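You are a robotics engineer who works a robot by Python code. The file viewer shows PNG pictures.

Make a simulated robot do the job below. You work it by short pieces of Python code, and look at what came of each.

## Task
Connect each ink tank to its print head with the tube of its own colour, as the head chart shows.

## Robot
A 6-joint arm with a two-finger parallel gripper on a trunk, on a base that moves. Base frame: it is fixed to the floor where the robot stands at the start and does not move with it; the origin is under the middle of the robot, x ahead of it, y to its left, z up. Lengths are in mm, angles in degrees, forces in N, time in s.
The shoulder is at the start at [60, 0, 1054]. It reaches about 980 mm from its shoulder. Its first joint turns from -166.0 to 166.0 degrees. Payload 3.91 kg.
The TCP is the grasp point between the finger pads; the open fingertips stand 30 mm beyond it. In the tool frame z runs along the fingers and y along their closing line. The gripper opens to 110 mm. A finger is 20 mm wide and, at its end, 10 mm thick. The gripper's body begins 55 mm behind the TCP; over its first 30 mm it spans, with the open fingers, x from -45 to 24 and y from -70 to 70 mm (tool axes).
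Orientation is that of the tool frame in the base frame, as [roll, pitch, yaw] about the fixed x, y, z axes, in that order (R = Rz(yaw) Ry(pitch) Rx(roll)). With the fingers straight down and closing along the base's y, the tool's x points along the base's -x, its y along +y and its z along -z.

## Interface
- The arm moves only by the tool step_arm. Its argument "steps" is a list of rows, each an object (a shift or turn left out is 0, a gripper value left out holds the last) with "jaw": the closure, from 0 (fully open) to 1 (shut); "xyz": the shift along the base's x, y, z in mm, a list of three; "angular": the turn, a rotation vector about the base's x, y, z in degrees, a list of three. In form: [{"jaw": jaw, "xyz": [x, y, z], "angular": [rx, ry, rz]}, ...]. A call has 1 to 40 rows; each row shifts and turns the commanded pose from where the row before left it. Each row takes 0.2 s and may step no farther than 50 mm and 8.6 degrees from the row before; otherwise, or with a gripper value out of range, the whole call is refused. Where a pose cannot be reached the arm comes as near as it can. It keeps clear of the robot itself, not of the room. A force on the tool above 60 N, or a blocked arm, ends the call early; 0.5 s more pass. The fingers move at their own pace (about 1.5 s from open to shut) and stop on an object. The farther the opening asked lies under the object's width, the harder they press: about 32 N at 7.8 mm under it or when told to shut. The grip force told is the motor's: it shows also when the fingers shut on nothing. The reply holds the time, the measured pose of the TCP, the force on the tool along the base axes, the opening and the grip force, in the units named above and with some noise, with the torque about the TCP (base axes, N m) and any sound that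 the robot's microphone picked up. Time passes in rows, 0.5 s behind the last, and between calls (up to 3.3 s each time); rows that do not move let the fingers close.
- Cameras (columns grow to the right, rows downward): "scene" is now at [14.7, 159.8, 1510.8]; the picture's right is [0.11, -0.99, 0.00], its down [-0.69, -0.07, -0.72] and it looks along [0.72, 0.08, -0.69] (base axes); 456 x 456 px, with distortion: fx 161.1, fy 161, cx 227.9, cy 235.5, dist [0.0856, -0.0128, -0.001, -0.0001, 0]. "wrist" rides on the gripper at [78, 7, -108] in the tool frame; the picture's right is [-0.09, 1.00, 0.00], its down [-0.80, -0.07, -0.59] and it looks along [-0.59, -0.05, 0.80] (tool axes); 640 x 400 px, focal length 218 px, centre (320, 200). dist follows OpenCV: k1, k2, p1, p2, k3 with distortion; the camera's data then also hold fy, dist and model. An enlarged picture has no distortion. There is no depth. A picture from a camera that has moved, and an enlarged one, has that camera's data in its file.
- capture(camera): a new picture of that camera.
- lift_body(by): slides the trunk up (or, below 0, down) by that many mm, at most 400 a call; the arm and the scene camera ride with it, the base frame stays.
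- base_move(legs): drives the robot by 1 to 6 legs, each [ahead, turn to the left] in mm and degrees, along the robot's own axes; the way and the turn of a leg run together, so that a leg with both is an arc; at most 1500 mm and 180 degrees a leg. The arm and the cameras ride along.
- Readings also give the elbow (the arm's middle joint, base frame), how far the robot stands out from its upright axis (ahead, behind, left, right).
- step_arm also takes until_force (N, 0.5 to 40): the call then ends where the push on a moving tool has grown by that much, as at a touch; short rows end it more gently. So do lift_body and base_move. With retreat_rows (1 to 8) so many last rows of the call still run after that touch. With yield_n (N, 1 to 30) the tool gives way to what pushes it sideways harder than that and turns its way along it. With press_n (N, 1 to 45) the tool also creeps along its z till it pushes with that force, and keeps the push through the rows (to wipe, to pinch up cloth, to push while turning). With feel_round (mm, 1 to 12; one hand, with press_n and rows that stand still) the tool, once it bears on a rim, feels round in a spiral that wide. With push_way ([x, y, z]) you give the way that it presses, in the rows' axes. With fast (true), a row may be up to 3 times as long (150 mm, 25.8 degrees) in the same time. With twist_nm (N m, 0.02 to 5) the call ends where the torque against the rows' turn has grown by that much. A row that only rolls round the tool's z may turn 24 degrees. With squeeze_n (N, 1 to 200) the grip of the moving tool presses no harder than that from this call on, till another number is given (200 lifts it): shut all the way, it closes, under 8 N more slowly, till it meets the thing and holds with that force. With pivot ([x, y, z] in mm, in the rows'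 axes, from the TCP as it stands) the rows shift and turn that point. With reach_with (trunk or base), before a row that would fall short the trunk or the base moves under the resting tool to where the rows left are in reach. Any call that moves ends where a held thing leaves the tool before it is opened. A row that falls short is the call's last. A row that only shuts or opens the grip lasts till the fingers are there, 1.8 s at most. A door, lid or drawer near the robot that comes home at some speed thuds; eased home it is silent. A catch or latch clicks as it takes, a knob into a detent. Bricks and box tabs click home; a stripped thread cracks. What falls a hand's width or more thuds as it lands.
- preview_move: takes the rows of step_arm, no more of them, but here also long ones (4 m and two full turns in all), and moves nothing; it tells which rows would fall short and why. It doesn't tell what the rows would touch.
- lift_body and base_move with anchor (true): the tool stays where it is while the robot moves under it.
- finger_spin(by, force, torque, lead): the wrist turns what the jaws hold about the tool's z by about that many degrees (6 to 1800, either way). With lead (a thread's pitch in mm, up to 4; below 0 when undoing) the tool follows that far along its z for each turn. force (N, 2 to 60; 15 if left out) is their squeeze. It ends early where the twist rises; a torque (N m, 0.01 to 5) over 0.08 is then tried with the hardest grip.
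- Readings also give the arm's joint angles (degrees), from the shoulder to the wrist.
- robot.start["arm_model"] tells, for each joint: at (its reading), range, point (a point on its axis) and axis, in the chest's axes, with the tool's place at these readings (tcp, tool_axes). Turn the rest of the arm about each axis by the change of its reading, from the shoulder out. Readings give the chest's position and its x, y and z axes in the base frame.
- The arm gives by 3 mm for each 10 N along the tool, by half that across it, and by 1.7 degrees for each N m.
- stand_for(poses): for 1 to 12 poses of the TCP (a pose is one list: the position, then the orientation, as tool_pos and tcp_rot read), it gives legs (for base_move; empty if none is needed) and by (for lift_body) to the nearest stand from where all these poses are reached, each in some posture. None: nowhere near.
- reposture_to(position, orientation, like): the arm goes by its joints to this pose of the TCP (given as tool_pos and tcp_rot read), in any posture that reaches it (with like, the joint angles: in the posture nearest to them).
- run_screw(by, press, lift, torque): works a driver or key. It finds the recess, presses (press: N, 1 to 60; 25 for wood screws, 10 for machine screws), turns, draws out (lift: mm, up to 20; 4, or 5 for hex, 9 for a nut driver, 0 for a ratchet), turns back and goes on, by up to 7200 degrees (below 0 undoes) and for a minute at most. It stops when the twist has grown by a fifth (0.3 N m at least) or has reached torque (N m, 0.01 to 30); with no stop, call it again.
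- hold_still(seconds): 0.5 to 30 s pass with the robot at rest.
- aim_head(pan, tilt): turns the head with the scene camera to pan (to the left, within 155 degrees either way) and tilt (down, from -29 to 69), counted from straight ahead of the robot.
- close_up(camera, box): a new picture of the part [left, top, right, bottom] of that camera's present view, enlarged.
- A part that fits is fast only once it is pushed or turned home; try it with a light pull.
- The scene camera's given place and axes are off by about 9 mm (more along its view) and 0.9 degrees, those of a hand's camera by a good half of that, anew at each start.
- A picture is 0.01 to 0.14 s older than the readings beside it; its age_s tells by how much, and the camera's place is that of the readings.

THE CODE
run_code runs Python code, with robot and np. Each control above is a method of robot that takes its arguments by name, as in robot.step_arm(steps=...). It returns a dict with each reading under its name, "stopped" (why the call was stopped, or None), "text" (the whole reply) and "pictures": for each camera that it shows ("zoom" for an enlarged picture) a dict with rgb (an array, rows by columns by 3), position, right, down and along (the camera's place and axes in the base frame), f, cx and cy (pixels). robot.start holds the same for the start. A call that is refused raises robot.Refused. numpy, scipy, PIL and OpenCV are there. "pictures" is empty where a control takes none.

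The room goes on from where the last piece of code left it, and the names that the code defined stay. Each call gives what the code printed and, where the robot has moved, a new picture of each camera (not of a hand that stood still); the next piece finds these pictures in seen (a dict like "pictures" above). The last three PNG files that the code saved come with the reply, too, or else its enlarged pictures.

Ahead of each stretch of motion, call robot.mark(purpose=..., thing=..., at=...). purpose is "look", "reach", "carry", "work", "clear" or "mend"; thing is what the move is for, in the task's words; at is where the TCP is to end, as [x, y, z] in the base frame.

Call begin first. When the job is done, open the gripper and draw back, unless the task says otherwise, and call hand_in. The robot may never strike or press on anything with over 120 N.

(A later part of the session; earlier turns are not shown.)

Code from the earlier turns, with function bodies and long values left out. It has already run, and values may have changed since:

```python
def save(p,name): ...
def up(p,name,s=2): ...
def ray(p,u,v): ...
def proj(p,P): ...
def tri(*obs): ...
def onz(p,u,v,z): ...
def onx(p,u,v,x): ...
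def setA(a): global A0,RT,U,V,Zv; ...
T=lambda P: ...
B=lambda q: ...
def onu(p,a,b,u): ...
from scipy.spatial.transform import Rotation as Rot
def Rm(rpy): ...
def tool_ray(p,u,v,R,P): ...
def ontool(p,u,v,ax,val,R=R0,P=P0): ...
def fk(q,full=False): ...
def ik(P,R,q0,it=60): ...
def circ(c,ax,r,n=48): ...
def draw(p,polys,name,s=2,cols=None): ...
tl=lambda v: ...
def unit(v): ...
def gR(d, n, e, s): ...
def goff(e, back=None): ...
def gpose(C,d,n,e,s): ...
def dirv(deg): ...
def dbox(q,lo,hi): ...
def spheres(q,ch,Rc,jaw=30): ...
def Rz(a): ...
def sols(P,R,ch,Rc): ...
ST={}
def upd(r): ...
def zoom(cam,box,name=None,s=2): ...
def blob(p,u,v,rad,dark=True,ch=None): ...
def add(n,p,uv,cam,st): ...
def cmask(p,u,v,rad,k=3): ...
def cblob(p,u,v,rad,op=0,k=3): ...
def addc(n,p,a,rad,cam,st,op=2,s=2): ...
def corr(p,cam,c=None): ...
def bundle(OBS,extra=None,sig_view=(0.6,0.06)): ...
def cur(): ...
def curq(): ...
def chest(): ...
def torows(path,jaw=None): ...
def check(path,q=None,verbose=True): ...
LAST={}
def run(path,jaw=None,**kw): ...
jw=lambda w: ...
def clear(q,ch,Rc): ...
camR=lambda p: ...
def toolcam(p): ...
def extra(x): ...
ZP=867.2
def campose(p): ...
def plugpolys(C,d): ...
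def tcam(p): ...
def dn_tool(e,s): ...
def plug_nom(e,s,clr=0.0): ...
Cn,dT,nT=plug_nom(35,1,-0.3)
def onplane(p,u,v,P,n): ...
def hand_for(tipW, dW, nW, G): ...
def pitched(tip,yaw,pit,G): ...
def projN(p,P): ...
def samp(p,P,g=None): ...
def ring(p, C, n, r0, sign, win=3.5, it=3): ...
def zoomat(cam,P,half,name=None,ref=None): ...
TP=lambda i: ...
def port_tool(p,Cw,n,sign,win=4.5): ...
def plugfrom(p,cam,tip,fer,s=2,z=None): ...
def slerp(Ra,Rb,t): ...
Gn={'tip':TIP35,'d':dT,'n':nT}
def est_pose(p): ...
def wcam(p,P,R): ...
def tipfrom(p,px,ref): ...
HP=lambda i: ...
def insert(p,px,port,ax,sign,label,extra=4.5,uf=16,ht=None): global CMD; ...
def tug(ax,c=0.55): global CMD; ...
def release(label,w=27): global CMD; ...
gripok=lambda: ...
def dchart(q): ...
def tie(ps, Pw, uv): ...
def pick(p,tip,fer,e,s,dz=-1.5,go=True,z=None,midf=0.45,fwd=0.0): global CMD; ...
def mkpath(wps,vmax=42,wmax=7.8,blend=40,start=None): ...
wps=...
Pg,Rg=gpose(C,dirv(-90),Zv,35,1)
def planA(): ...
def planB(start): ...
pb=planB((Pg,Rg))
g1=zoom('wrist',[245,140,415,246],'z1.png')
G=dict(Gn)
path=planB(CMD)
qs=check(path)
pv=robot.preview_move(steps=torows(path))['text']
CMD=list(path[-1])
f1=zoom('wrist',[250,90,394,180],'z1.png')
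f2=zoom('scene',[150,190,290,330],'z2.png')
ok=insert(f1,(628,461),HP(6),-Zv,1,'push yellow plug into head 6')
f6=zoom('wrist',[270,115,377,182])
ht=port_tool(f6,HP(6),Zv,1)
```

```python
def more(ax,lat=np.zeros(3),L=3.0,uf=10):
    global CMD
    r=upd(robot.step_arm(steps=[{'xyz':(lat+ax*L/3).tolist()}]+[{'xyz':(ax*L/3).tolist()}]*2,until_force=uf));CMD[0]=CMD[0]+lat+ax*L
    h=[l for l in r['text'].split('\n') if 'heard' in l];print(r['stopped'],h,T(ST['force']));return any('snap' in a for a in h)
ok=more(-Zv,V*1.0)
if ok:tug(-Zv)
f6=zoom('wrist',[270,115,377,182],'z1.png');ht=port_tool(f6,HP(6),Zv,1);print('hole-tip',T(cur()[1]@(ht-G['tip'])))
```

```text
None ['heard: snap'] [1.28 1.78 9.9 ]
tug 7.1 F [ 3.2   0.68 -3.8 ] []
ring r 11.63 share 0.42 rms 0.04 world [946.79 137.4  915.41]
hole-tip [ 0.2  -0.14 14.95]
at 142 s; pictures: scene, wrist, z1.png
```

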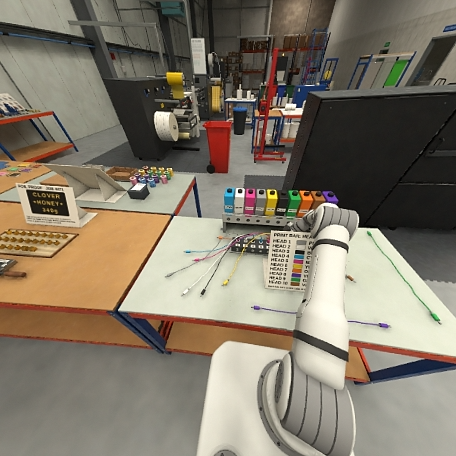

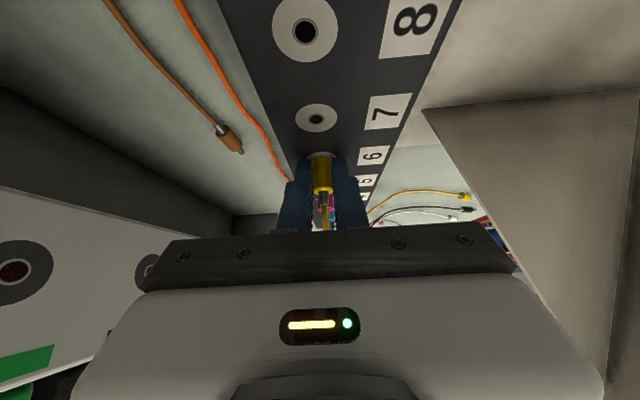

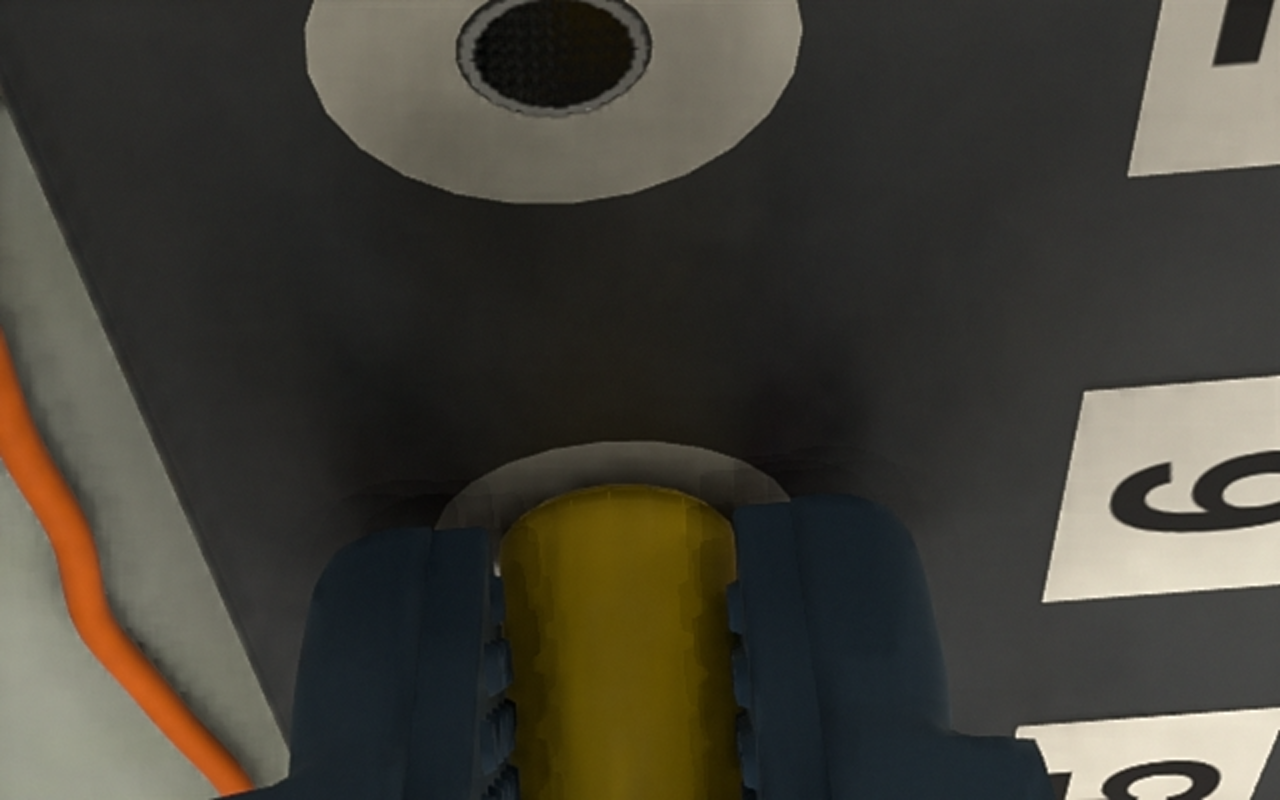

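```python
Co=B([1005.0,484.0,ZP]);ao=92.5
Pg,Rg=gpose(Co-U*19,dirv(ao),Zv,70,1)
ch,Rc=chest();print([s_.round() for s_ in sols(Pg,Rg,ch,Rc)])
def planA():
    P,R=CMD
    return mkpath([(P-R[:,2]*20+[0,0,35],R),(B([930,150,1110]),R),(B([880,330,1130]),R1),(B([930,480,1040]),R2),(Pg+[0,0,50],Rg)],start=CMD)
P,R=CMD
R1=gR(dirv(180),Zv,90,1);R1=slerp(R,R1,0.75);R2=slerp(R1,Rg,0.85)
pa=planA();qs=check(pa);print(qs[::2].round());print([clear(q,*chest())['rack'][0] for q in qs]);print(check([pa[-1],(Pg,Rg)],qs[-1]))
```

```text
[array([-17.,  75.,  46.,  23.,  56.,  91.]), array([ -17.,   75.,   46., -157.,  -56.,  -89.])]
rows 31 ikerr 0.0 qmin [ -19.   32.   48.    9.   50. -126.] qmax [16. 70. 90. 37. 73. 93.] qend [-17.  70.  48.  23.  59.  93.] maxstep [ 3.  6.  6.  4.  5. 13.] {'chart': (31, 'fore', 0), 'rack': (12, 'body', 31), 'bar': (22, 'finger', 0), 'table': (66, 'finger', 31)}
[[  16.   63.   65.   37.   67. -126.]
 [  16.   60.   65.   36.   70. -124.]
 [  15.   52.   69.   35.   73. -120.]
 [  12.   45.   75.   35.   71. -112.]
 [   8.   39.   82.   33.   62.  -95.]
 [   2.   35.   87.   28.   54.  -74.]
 [  -3.   33.   90.   20.   51.  -50.]
 [  -9.   32.   89.   12.   51.  -26.]
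 [ -12.   35.   86.    9.   54.   -6.]
 [ -14.   38.   82.   10.   56.   10.]
 [ -15.   42.   78.   12.   57.   26.]
 [ -17.   45.   75.   14.   58.   41.]
 [ -18.   48.   71.   17.   59.   55.]
 [ -19.   51.   68.   19.   59.   70.]
 [ -19.   58.   62.   21.   58.   83.]
 [ -17.   68.   50.   23.   59.   91.]]
[52, 52, 54, 65, 71, 77, 83, 90, 97, 105, 114, 122, 131, 137, 141, 141, 138, 134, 130, 123, 116, 111, 106, 102, 95, 88, 81, 74, 59, 34, 17, 12]
rows 1 ikerr 0.0 qmin [-17.  70.  46.  23.  56.  91.] qmax [-17.  75.  48.  23.  59.  93.] qend [-17.  75.  46.  23.  56.  91.] maxstep [0. 5. 2. 1. 3. 1.] {'chart': (102, 'fore', 1), 'rack': (12, 'body', 0), 'bar': (22, 'body', 1), 'table': (16, 'finger', 1)}
[[-17.21  69.75  48.3   22.77  58.93  92.73]
 [-17.21  74.61  46.26  23.47  56.34  91.43]]
at 142 s; pictures: none, as the robot has not moved
```

```python
release('yellow plug in head 6')
path=planA();robot.mark(purpose='reach',thing='orange tube, wedged behind the bar',at=Pg.tolist())
rows=torows(path);rows[7]['jaw']=jw(66)
def runrows(rows,path,**kw):
    global CMD
    for i in range(0,len(rows),40):
        r=upd(robot.step_arm(steps=rows[i:i+40],**kw))
        if r['stopped']:break
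    P,R=cur();CMD=list(path[-1]);print('t',ST['time'],'stop',r['stopped'],'err',T(P-path[-1][0]),round(np.degrees(Rot.from_matrix(R@path[-1][1].T).magnitude()),2),'F',T(ST['force']),'w',ST['gripper_width'],'q',curq().round(),[l for l in r['text'].split('\n') if 'heard' in l]);return r
r=runrows(rows,path)
g1=zoom('wrist',[225,125,425,250],'z1.png')
```

```text
t 149.8 stop None err [0.82 0.73 1.19] 0.71 F [ 0.65 -0.34  0.1 ] w 66.2 q [-17.  70.  48.  23.  60.  92.] []
at 150 s; pictures: scene, wrist, z1.png
```

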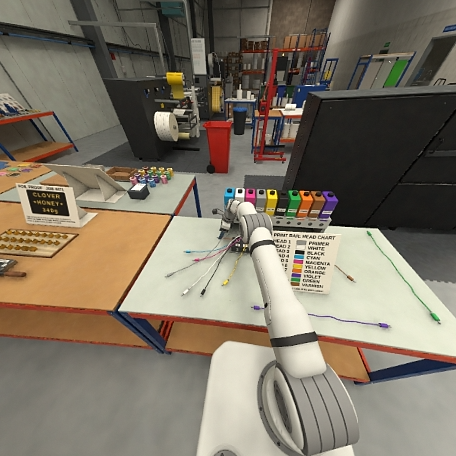

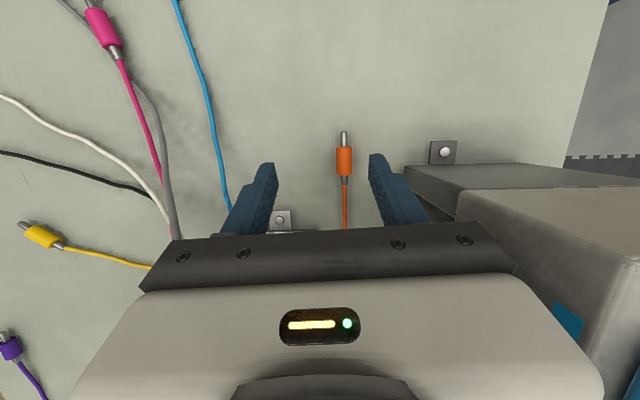

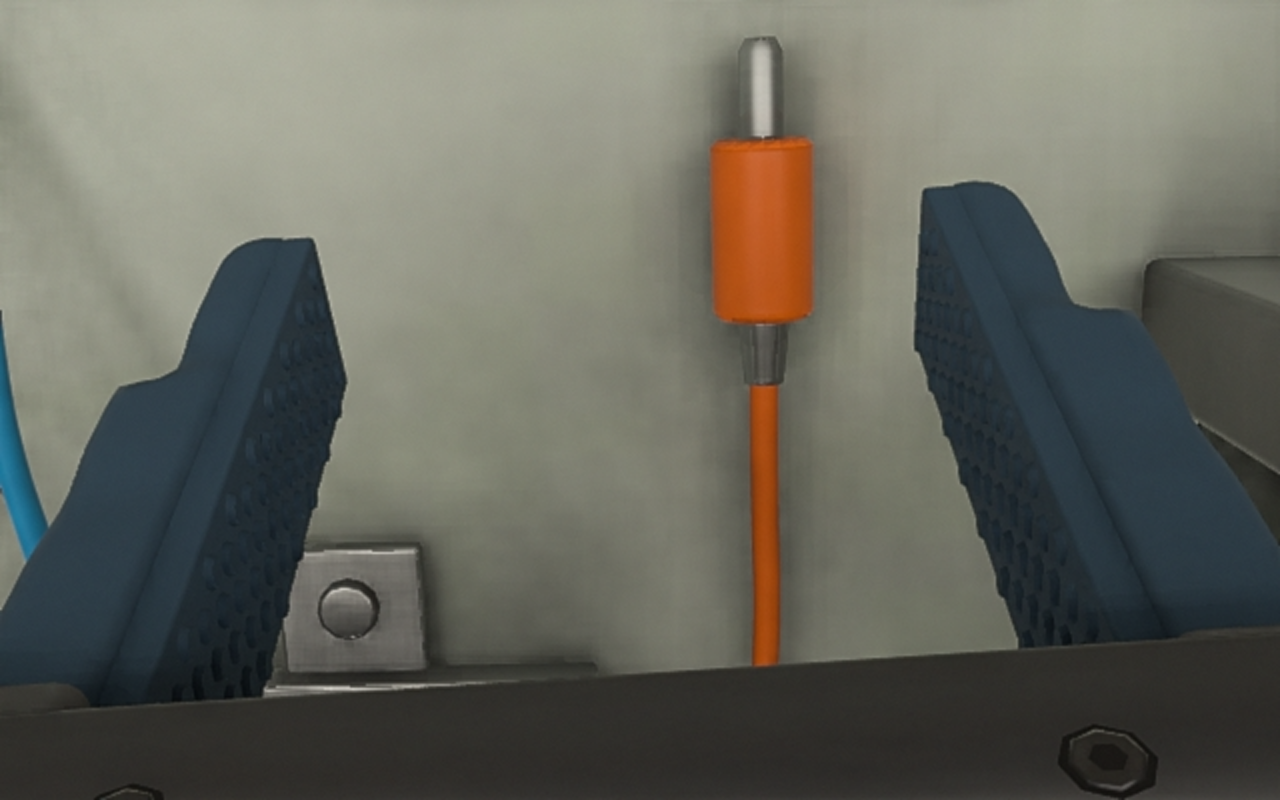

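```python
P,R=est_pose(g1);C,a=plugfrom(wcam(g1,P,R),'w',(760,37),(764,384))
Pg,Rg=gpose(C-U*20,dirv(a),Zv,70,1);Pg=Pg+[0,0,0.6]
path=mkpath([(Pg+[0,0,20],Rg),(Pg,Rg)],vmax=16,blend=10,start=(P,R));check(path);r=run(path);CMD=[Pg,Rg]
assert not r['stopped'] and np.linalg.norm(ST['force'])<6
r=upd(robot.step_arm(steps=[{'jaw':1.0}]));print('grip',ST['gripper_width'],ST['gripper_force'],'F',T(ST['force']))
e1=zoom('wrist',[262,125,382,200],'z1.png')
def toolR(zt,camdeg):
    z=unit(B(zt));x=dirv(camdeg);x=unit(x-z*(x@z));return np.array([x,np.cross(z,x),z]).T
path=mkpath([(B([984,525,930]),Rg),(B([965,620,1060]),toolR([0.3,0.42,-0.85],110)),(B([940,665,1230]),toolR([0.5,0.5,-0.7],125)),(B([930,650,1340]),toolR([0.58,0.5,-0.62],130),24),(B([925,625,1420]),toolR([0.6,0.48,-0.62],130),13)],start=CMD)
qs=check(path);print(qs[::3].round());print(robot.preview_move(steps=torows(path))['text'])
```

```text
plug [1006.1  484.7  867.2] dir 90.7 len 49.9
rows 5 ikerr 0.0 qmin [-17.  70.  47.  23.  55.  92.] qmax [-17.  74.  48.  24.  59.  93.] qend [-17.  74.  47.  24.  55.  93.] maxstep [0. 1. 1. 0. 1. 1.] {'chart': (104, 'fore', 5), 'rack': (11, 'body', 0), 'bar': (23, 'body', 5), 'table': (16, 'finger', 5)}
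t 151.1 stop None err [-0.04 -0.35 -0.11] 0.11 F [ 0.62 -0.94  0.6 ] w 66.2 q [-17.  74.  47.  24.  55.  93.] chest z 1174.4
grip 13.2 32.3 F [0.06 0.29 0.3 ]
rows 24 ikerr 0.0 qmin [-35.  32.  45.   7.  30.  75.] qmax [-17.  74.  65.  24.  57.  97.] qend [-33.  32.  56.   7.  42.  80.] maxstep [2. 4. 5. 1. 5. 4.] {'chart': (104, 'fore', 0), 'rack': (13, 'body', 0), 'bar': (23, 'body', 0), 'table': (16, 'finger', 0)}
[[-17.  74.  47.  24.  55.  93.]
 [-22.  71.  46.  22.  56.  97.]
 [-28.  59.  57.  22.  41.  85.]
 [-32.  49.  64.  20.  33.  78.]
 [-34.  41.  65.  16.  30.  75.]
 [-35.  36.  64.  12.  31.  77.]
 [-34.  34.  62.   9.  34.  79.]
 [-34.  32.  58.   8.  39.  80.]
 [-33.  32.  56.   7.  42.  80.]]
every row is in reach
at 153 s; pictures: scene, wrist, z1.png
```

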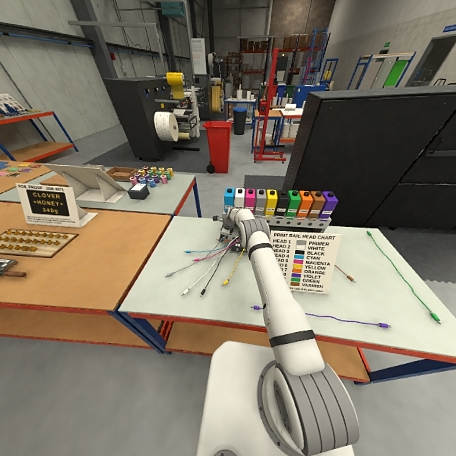

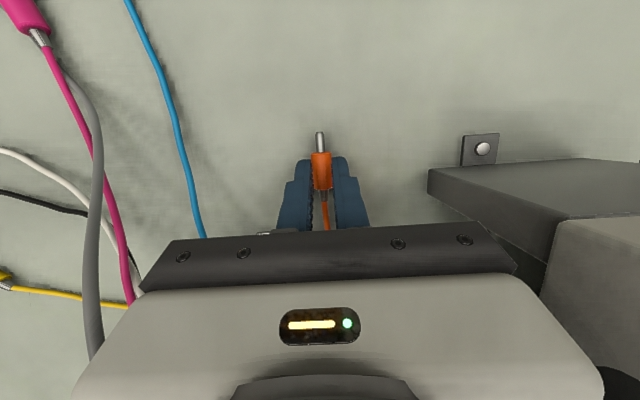

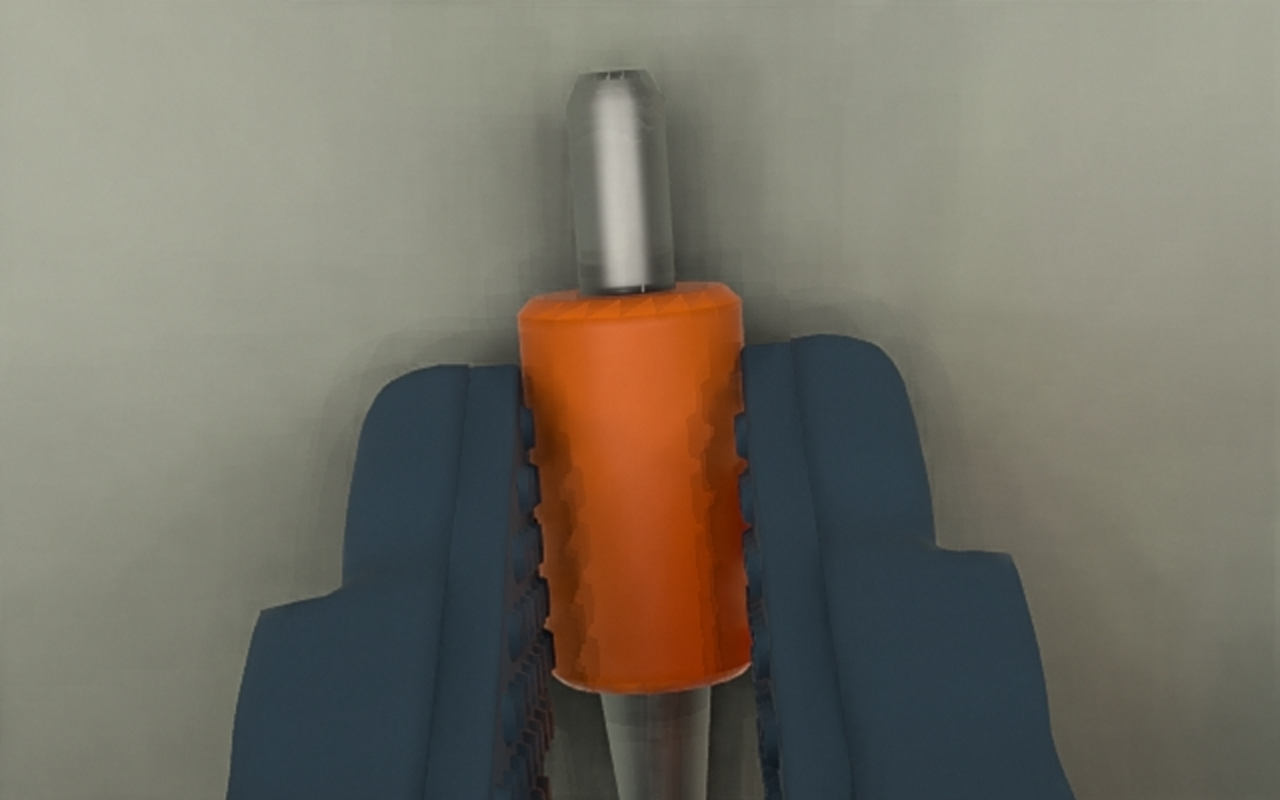

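```python
robot.mark(purpose='carry',thing='orange tube out of the gap to the open front strip',at=B([530,-80,893]).tolist())
r=run(path);CMD=list(path[-1])
f2=zoom('scene',[130,170,290,330],'z2.png')
```

```text
t 158.3 stop None err [ 0.22 -0.32  0.7 ] 0.56 F [-0.04 -0.2  -0.7 ] w 13.1 q [-33.  32.  56.   7.  41.  80.] chest z 1174.4
at 158 s; pictures: scene, wrist, z2.png
```

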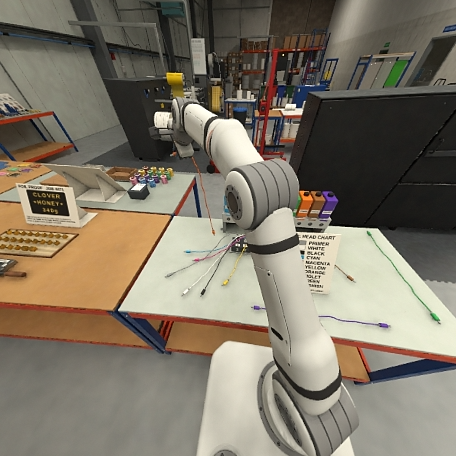

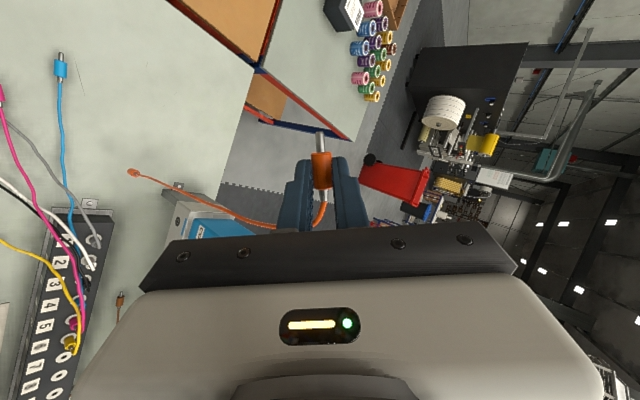

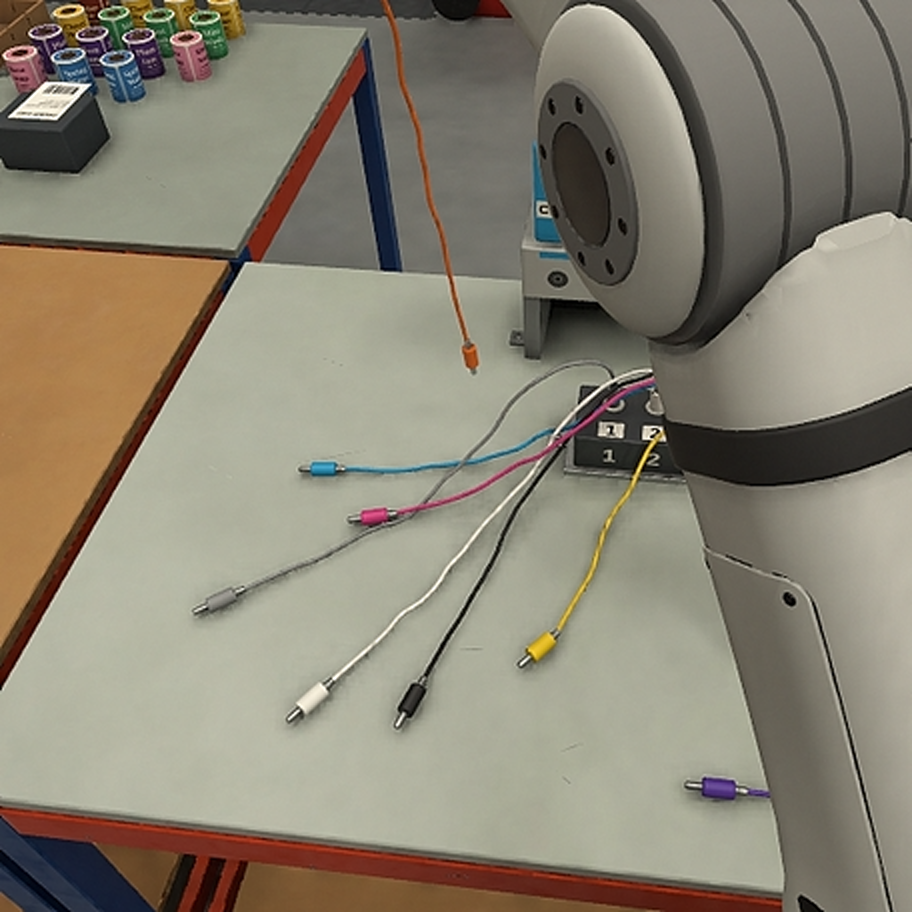

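```python
Ps,Rs_=gpose(B([531,-130,ZP]),dirv(-94),Zv,70,1);Ps=Ps+[0,0,0.8]
gv=lambda yaw,e=70:gR(dirv(yaw),Zv,e,1)
path=mkpath([(B([850,590,1465]),toolR([0.45,0.35,-0.8],160),25),(B([680,460,1465]),toolR([0.3,0.05,-0.95],225),35),(B([600,350,1425]),gv(262),25),(B([596,290,1350]),gv(265),25),(B([585,110,1150]),gv(266),40),(B([540,-85,950]),Rs_,40),(Ps+[0,0,12],Rs_,20),(Ps,Rs_,8)],start=CMD,blend=35)
qs=check(path);print(qs[::3].round());pv=robot.preview_move(steps=torows(path)[:40])['text'];print(pv)
```

```text
rows 44 ikerr 0.0 qmin [ -38.  -10.   51. -123.   16.  -71.] qmax [ 44.  41. 144.   7. 103.  80.] qend [  44.   41.  136. -123.   18.   -8.] maxstep [ 5.  6.  5. 16.  7. 12.] {'chart': (115, 'body', 44), 'rack': (300, 'finger', 0), 'bar': (303, 'body', 43), 'table': (17, 'finger', 44)}
[[ -33.   32.   56.    7.   42.   80.]
 [ -34.   29.   53.    5.   56.   68.]
 [ -35.   24.   55.    3.   69.   49.]
 [ -35.   16.   64.    1.   74.   28.]
 [ -36.    9.   72.   -3.   79.    8.]
 [ -38.    3.   80.   -8.   84.  -12.]
 [ -36.    1.   84.   -9.   96.  -31.]
 [ -35.   -2.   92.  -15.  103.  -48.]
 [ -30.   -7.  105.  -16.   93.  -54.]
 [ -20.  -10.  120.  -19.   78.  -61.]
 [  -6.   -8.  133.  -23.   60.  -68.]
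 [   9.    1.  142.  -32.   40.  -71.]
 [  25.   15.  144.  -55.   23.  -60.]
 [  39.   31.  140.  -99.   16.  -27.]
 [  43.   39.  137. -119.   17.  -12.]]
every row is in reach
at 162 s; pictures: scene, wrist
```

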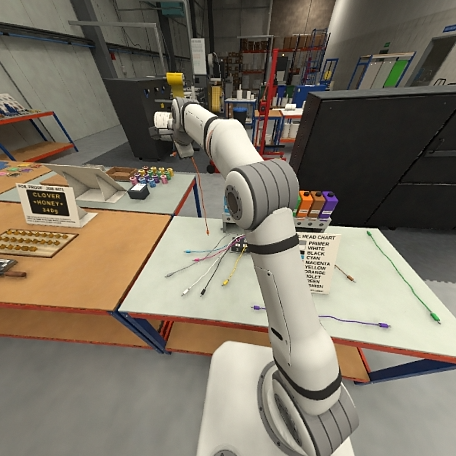

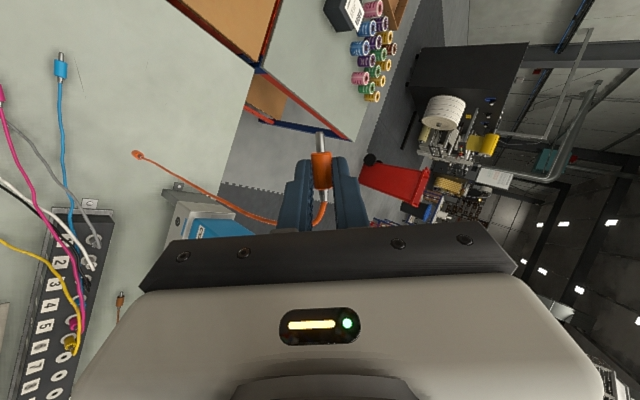

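```python
path=mkpath([(B([850,590,1465]),toolR([0.45,0.35,-0.8],160),28),(B([680,460,1465]),toolR([0.3,0.05,-0.95],225),38),(B([600,350,1425]),gv(262),28),(B([596,290,1350]),gv(265),28),(B([585,110,1150]),gv(266),44),(B([540,-85,950]),Rs_,44),(Ps+[0,0,12],Rs_,24),(Ps,Rs_,10)],start=CMD,blend=35,wmax=8.2)
qs=check(path);r=run(path);CMD=list(path[-1])
f2=zoom('scene',[170,225,330,385],'z2.png')
```

```text
rows 41 ikerr 0.0 qmin [ -38.  -10.   51. -123.   16.  -71.] qmax [ 44.  41. 144.   7. 103.  80.] qend [  44.   41.  136. -123.   18.   -8.] maxstep [ 6.  6.  6. 18.  7. 14.] {'chart': (115, 'body', 41), 'rack': (300, 'finger', 0), 'bar': (303, 'body', 40), 'table': (17, 'finger', 41)}
t 170.9 stop None err [0.19 0.64 0.29] 0.55 F [0.18 0.88 1.2 ] w 13.2 q [  44.   40.  136. -121.   18.   -9.] chest z 1174.5
at 171 s; pictures: scene, wrist, z2.png
```

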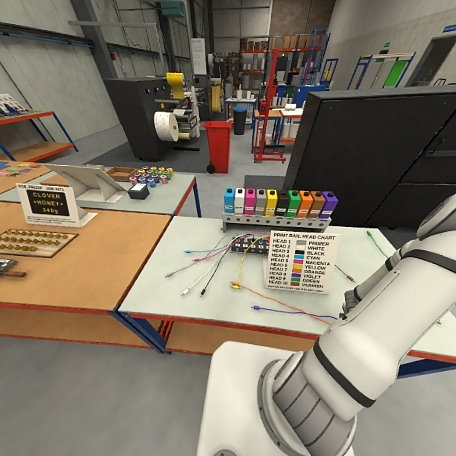

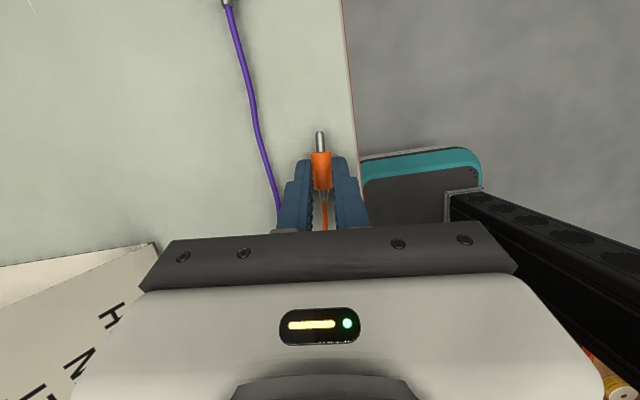

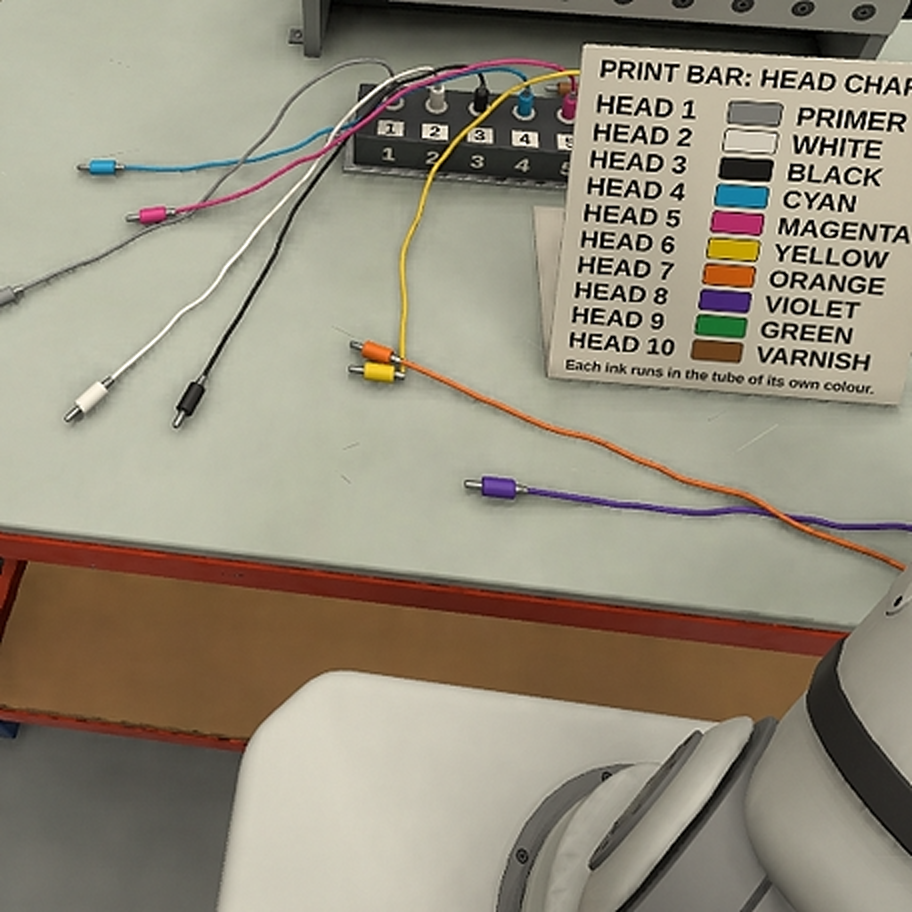

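```python
plugfrom(f2,'s',(351,343),(403,360));plugfrom(f2,'s',(349,369),(404,376))
Pg,Rg=gpose(B([531,-130,ZP]),dirv(-94),Zv,35,1)
robot.mark(purpose='reach',thing='orange tube, head end, slanted grip',at=Pg.tolist())
upd(robot.step_arm(steps=[{'jaw':jw(27)}]))
path=mkpath([(CMD[0]+[0,0,4],CMD[1],6),(Pg+[0,0,6],Rg)],start=CMD,blend=15);check(path);r=run(path);CMD=list(path[-1])
g1=zoom('wrist',[262,130,382,205],'z1.png')
```

```text
plug [679.85 358.24 867.2 ] dir 76.3 len 49.0
plug [659.91 356.95 867.2 ] dir 88.4 len 48.6
rows 6 ikerr 0.0 qmin [  27.   40.  136. -128.   18.   -8.] qmax [  44.   54.  141. -122.   62.   15.] qend [  27.   54.  140. -122.   62.   15.] maxstep [ 4.  4.  2.  4. 10.  8.] {'chart': (98, 'body', 6), 'rack': (421, 'fore', 6), 'bar': (297, 'body', 6), 'table': (17, 'finger', 0)}
t 173.3 stop None err [-0.21  0.25  0.3 ] 0.53 F [-0.25  0.26 -0.9 ] w 27.3 q [  27.   54.  140. -121.   61.   15.] chest z 1174.5
at 173 s; pictures: scene, wrist, z1.png
```

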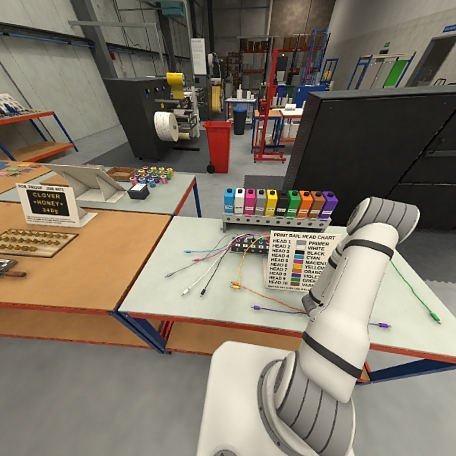

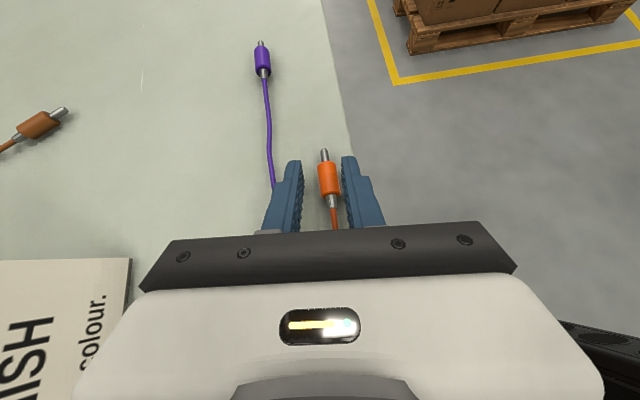

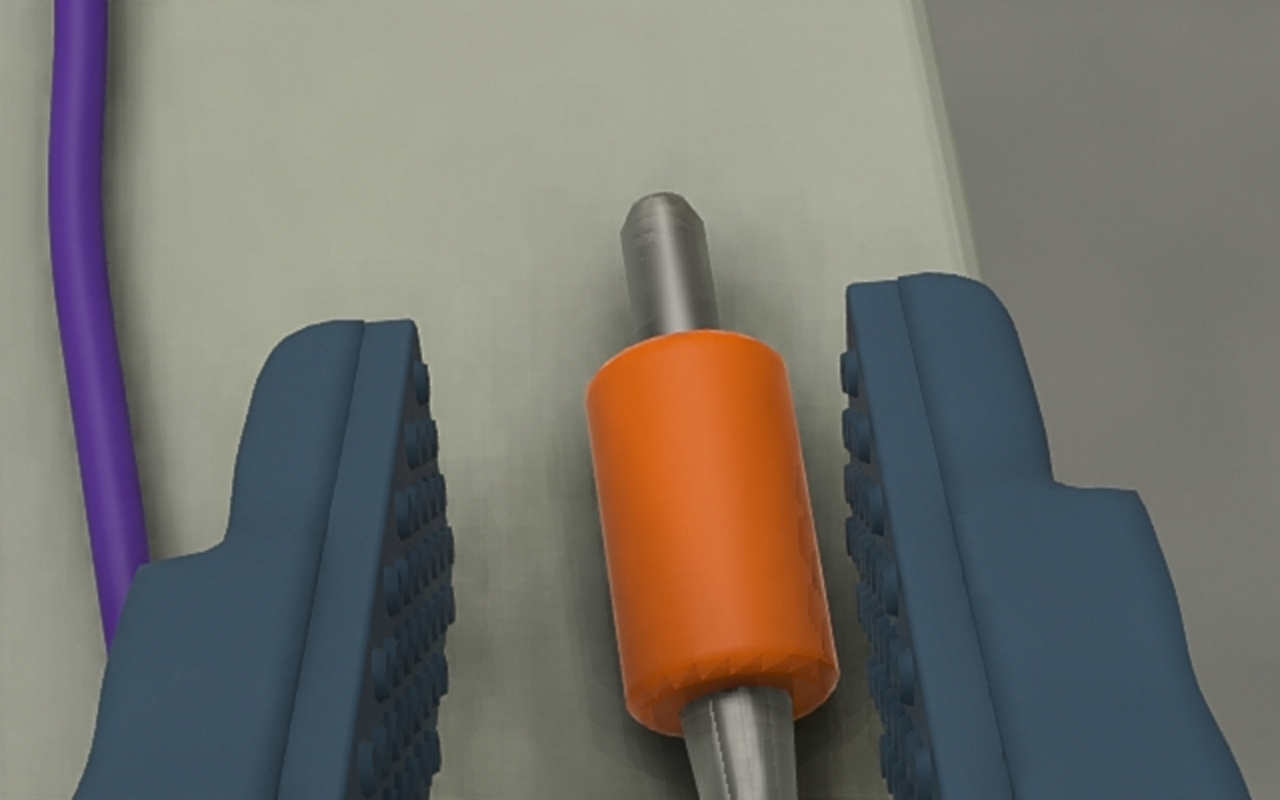

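```python
g1=zoom('wrist',[245,130,415,236],'z1.png')
```

```text
at 173 s; pictures: z1.png
```

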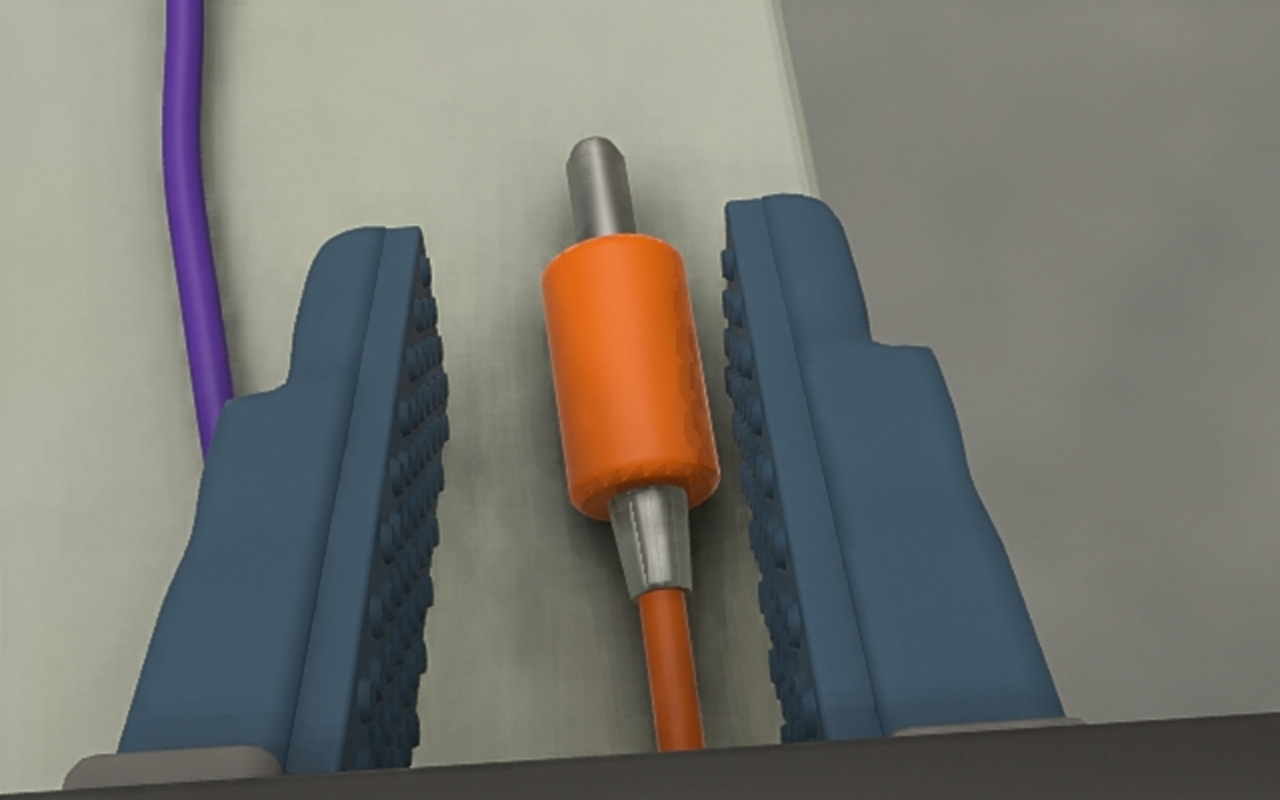

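```python
a=pick(g1,(594,137),(662,592),35,1,dz=-2.0)
assert gripok()
G=dict(Gn)
wps=[pitched([535,-165,940],270,0,G),pitched([560,-170,1120],270,10,G),pitched([630,30,1240],275,22,G),pitched([760,270,1260],290,40,G),pitched([925,180,1200],280,65,G),pitched(T(HP(7))+[0,8,150],270,84,G),pitched(T(HP(7))+[0,0,45],270,90,G),pitched(T(HP(7))+[0,0,10],270,90,G)]
path=mkpath(wps,start=CMD,vmax=46);qs=check(path);print([clear(q,*chest())['chart'][0] for q in qs]);pv=robot.preview_move(steps=torows(path))['text'];print(pv)
print('seated',check([hand_for(HP(7)-[0,0,14],-Zv,dirv(-90),G)]*2,qs[-1]).shape)
```

```text
plug [ 527.06 -128.37  867.2 ] dir -90.4 len 50.4
delta [-5.69  1.33 -8.26] [-0.19  0.16  4.13]
rows 2 ikerr 0.0 qmin [  27.   54.  140. -127.   61.   15.] qmax [  28.   56.  142. -121.   65.   17.] qend [  28.   56.  142. -127.   65.   17.] maxstep [1. 1. 1. 4. 2. 1.] {'chart': (97, 'body', 0), 'rack': (419, 'fore', 2), 'bar': (296, 'body', 0), 'table': (9, 'finger', 2)}
t 174.1 stop None err [-0.14 -0.07  0.6 ] 0.42 F [1.69 0.27 8.  ] w 26.8 q [  28.   56.  142. -127.   65.   18.] chest z 1174.6
NOT CLOSED time: 174.1
tool_pos: [537.8, 0.3, 884.7]
tcp_rot: [-179.7, -55.2, -78.8]
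force: [1.6, 0.6, 8.0]
ft_torque: [-0.18, 0.01, 0.03]
gripper_width: 26.8
gripper_force: 0.0
joint angles: [28.2, 56.1, 0.0, 141.9, -127.4, 65.2, 17.5]
elbow: [578.8, 140.6, 1364.7]
joints allow a turn about the tool's z of: [150.0, -190.0]
trunk travel left (down, up): [-599.0, 11.0]
robot x, y, heading: [185.3, 236.1, 11.1]
stands out: [449.0, 260.0, 263.0, 328.0]
chest position: [183.8, 236.1, 1174.6]
chest axes: [[0.982, 0.1889, 0.0], [-0.1889, 0.982, -0.0004], [-0.0001, 0.0004, 1.0]]
head pan, tilt: [6.1, 43.7]
Traceback (most recent call last):
  File "code73", line 3, in <module>
    assert gripok()
           ~~~~~~^^
AssertionError
at 174 s; pictures: scene, wrist
```

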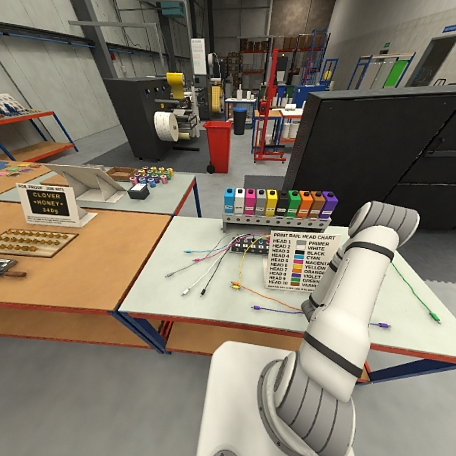

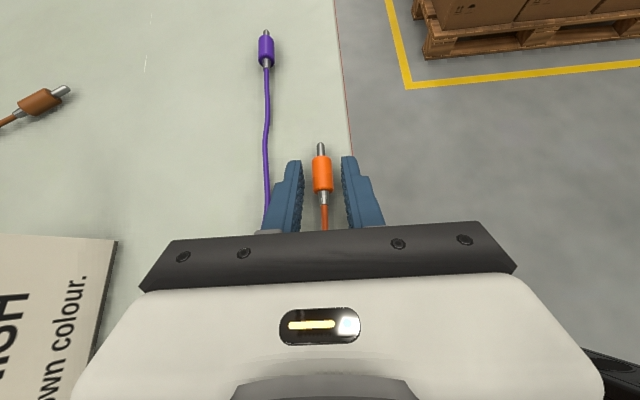

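```python
r=upd(robot.step_arm(steps=[{'xyz':[0,0,1.0],'jaw':1.0},{'jaw':1.0}]));CMD[0]=CMD[0]+[0,0,1.0];print(ST['gripper_width'],ST['gripper_force'],T(ST['force']))
assert gripok()
G=dict(Gn)
wps=[pitched([535,-165,940],270,0,G),pitched([560,-170,1120],270,10,G),pitched([630,30,1240],275,22,G),pitched([760,270,1260],290,40,G),pitched([925,180,1200],280,65,G),pitched(T(HP(7))+[0,8,150],270,84,G),pitched(T(HP(7))+[0,0,45],270,90,G),pitched(T(HP(7))+[0,0,10],270,90,G)]
path=mkpath(wps,start=CMD,vmax=46);qs=check(path);print([clear(q,*chest())['chart'][0] for q in qs]);pv=robot.preview_move(steps=torows(path))['text'];print(pv)
print('seated',check([hand_for(HP(7)-[0,0,14],-Zv,dirv(-90),G)]*2,qs[-1]).shape)
```

```text
13.3 31.8 [-2.68  1.36  5.  ]
rows 30 ikerr 0.0 qmin [ -17.   -8.   60. -127.   38. -125.] qmax [ 31.  64. 146.  34.  82.  17.] qend [  19.   64.   60.   34.   73. -125.] maxstep [ 6. 10.  9. 15.  7. 18.] {'chart': (44, 'body', 30), 'rack': (52, 'body', 30), 'bar': (48, 'finger', 30), 'table': (10, 'finger', 0)}
[102, 107, 124, 143, 163, 182, 201, 214, 216, 218, 220, 221, 221, 211, 200, 191, 185, 188, 182, 161, 142, 132, 128, 114, 92, 81, 69, 57, 51, 46, 44]
every row is in reach
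rows 1 ikerr 0.0 qmin [  19.   66.   60.   35.   71. -126.] qmax [  19.   66.   60.   35.   71. -126.] qend [  19.   66.   60.   35.   71. -126.] maxstep [0. 0. 0. 0. 0. 0.] {'chart': (28, 'fore', 0), 'rack': (52, 'body', 0), 'bar': (24, 'finger', 0), 'table': (75, 'finger', 0)}
seated (2, 6)
at 175 s; pictures: scene, wrist
```

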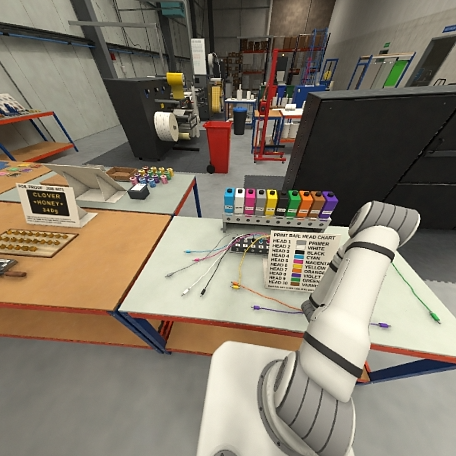

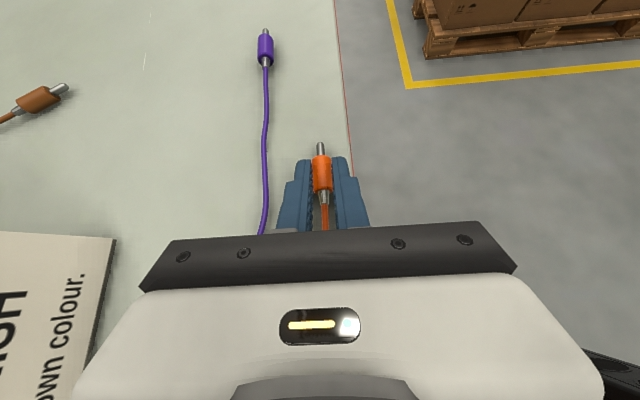

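```python
wps[0]=pitched([535,-155,940],270,0,G);wps[1]=pitched([560,-150,1115],270,10,G)
path=mkpath(wps,start=CMD,vmax=46);qs=check(path);assert 'every row' in robot.preview_move(steps=torows(path))['text']
robot.mark(purpose='carry',thing='orange tube to head 7',at=hand_for(HP(7)-[0,0,14],-Zv,dirv(-90),G)[0].tolist())
r=run(path);CMD=list(path[-1])
f1=zoom('wrist',[250,90,394,180],'z1.png')
f2=zoom('scene',[150,190,290,330],'z2.png')
```

```text
rows 30 ikerr 0.0 qmin [ -18.   -8.   60. -127.   39. -125.] qmax [ 28.  64. 147.  34.  83.  17.] qend [  19.   64.   60.   34.   73. -125.] maxstep [ 6. 10.  8. 15.  7. 17.] {'chart': (44, 'body', 30), 'rack': (52, 'body', 30), 'bar': (48, 'finger', 30), 'table': (10, 'finger', 0)}
t 181.2 stop None err [-0.44  0.56 -1.29] 0.37 F [ 0.12  0.08 -0.2 ] w 13.2 q [  19.   64.   60.   34.   73. -126.] chest z 1174.4
at 181 s; pictures: scene, wrist, z1.png, z2.png
```

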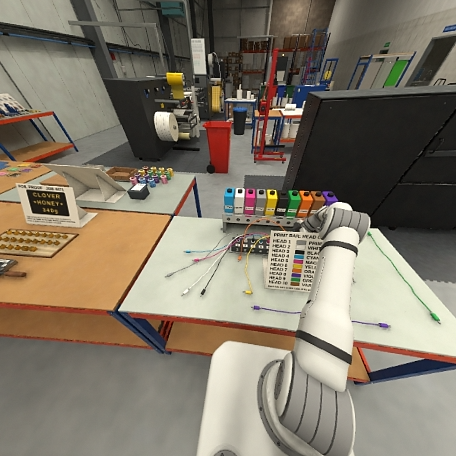

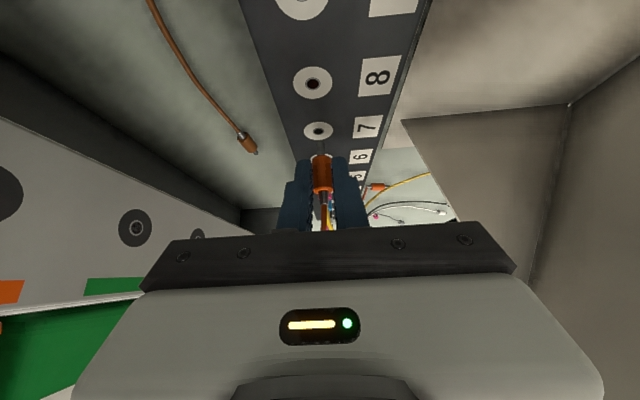

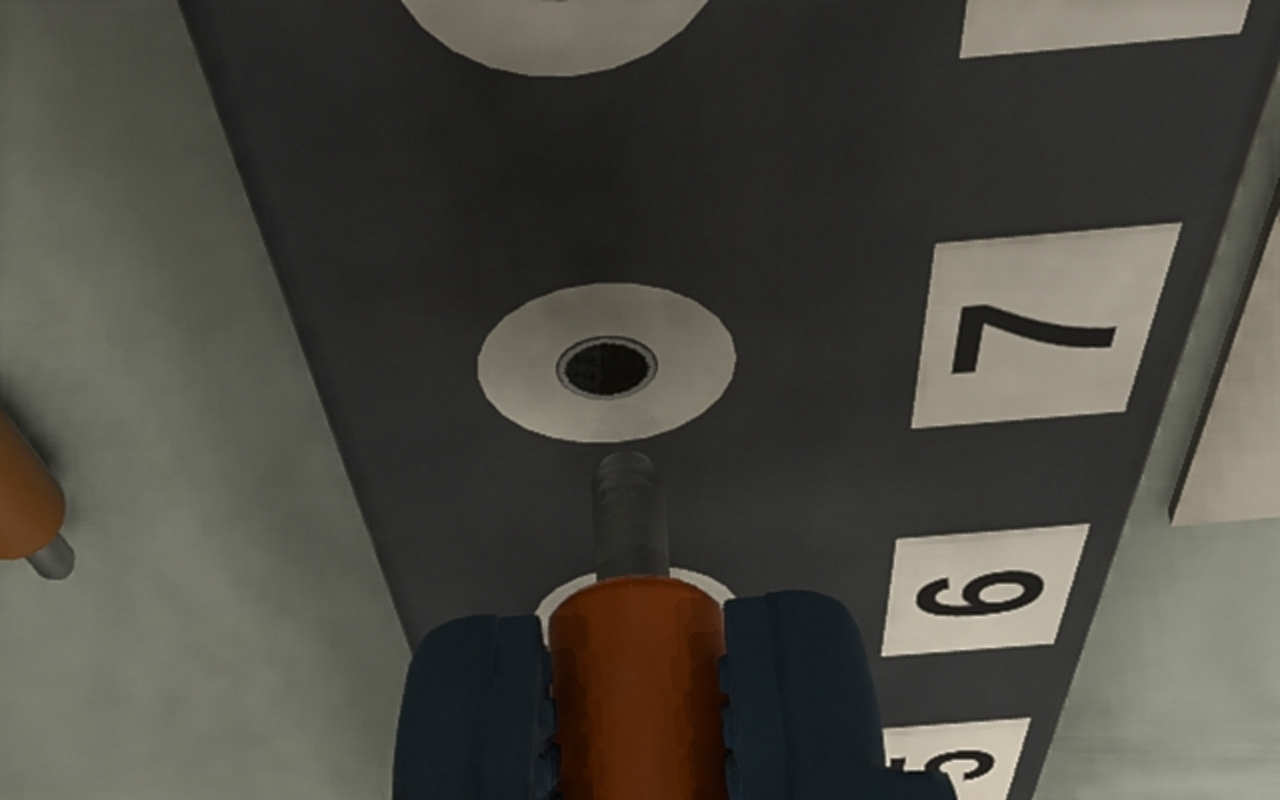

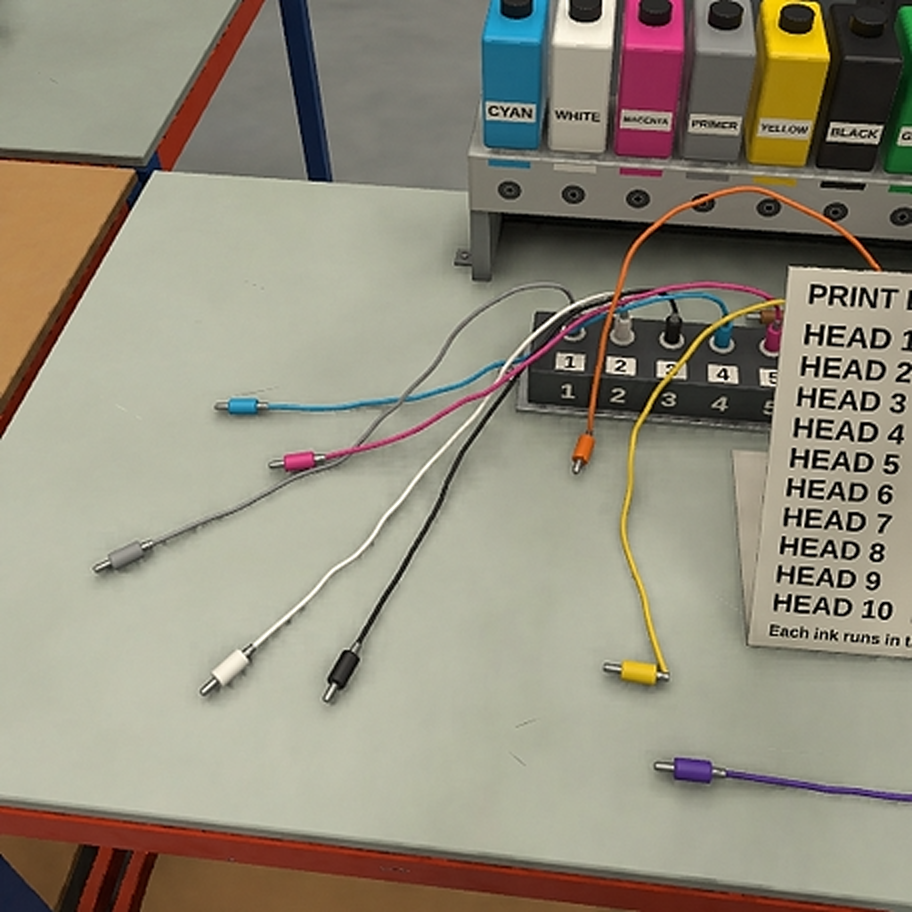

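```python
ok=insert(f1,(626,452),HP(7),-Zv,1,'push orange plug into head 7',extra=5.5)
if not ok and not LAST['r']['stopped']: ok=more(-Zv)
if ok:tug(-Zv)
f6=zoom('wrist',[270,115,377,182]);ht=port_tool(f6,HP(7),Zv,1);print('hole-tip',T(cur()[1]@(ht-G['tip'])))
f2=zoom('scene',[200,200,300,300],'z2.png')
```

```text
ring r 11.51 share 1.0 rms 0.04 world [948.57  90.69 914.62]
lateral [1.32 0.24 0.  ] gap 10.1 axis [ 0.  0. -1.]
stop None ['heard: snap'] F [-1.31  2.1   7.7 ] tq [0.27, 0.12, 0.04]
tug 5.9 F [-1.33  2.   -3.3 ] []
ring r 11.47 share 0.47 rms 0.03 world [946.28  91.53 914.31]
hole-tip [ 0.02 -0.59 14.98]
at 185 s; pictures: scene, wrist, z2.png
```

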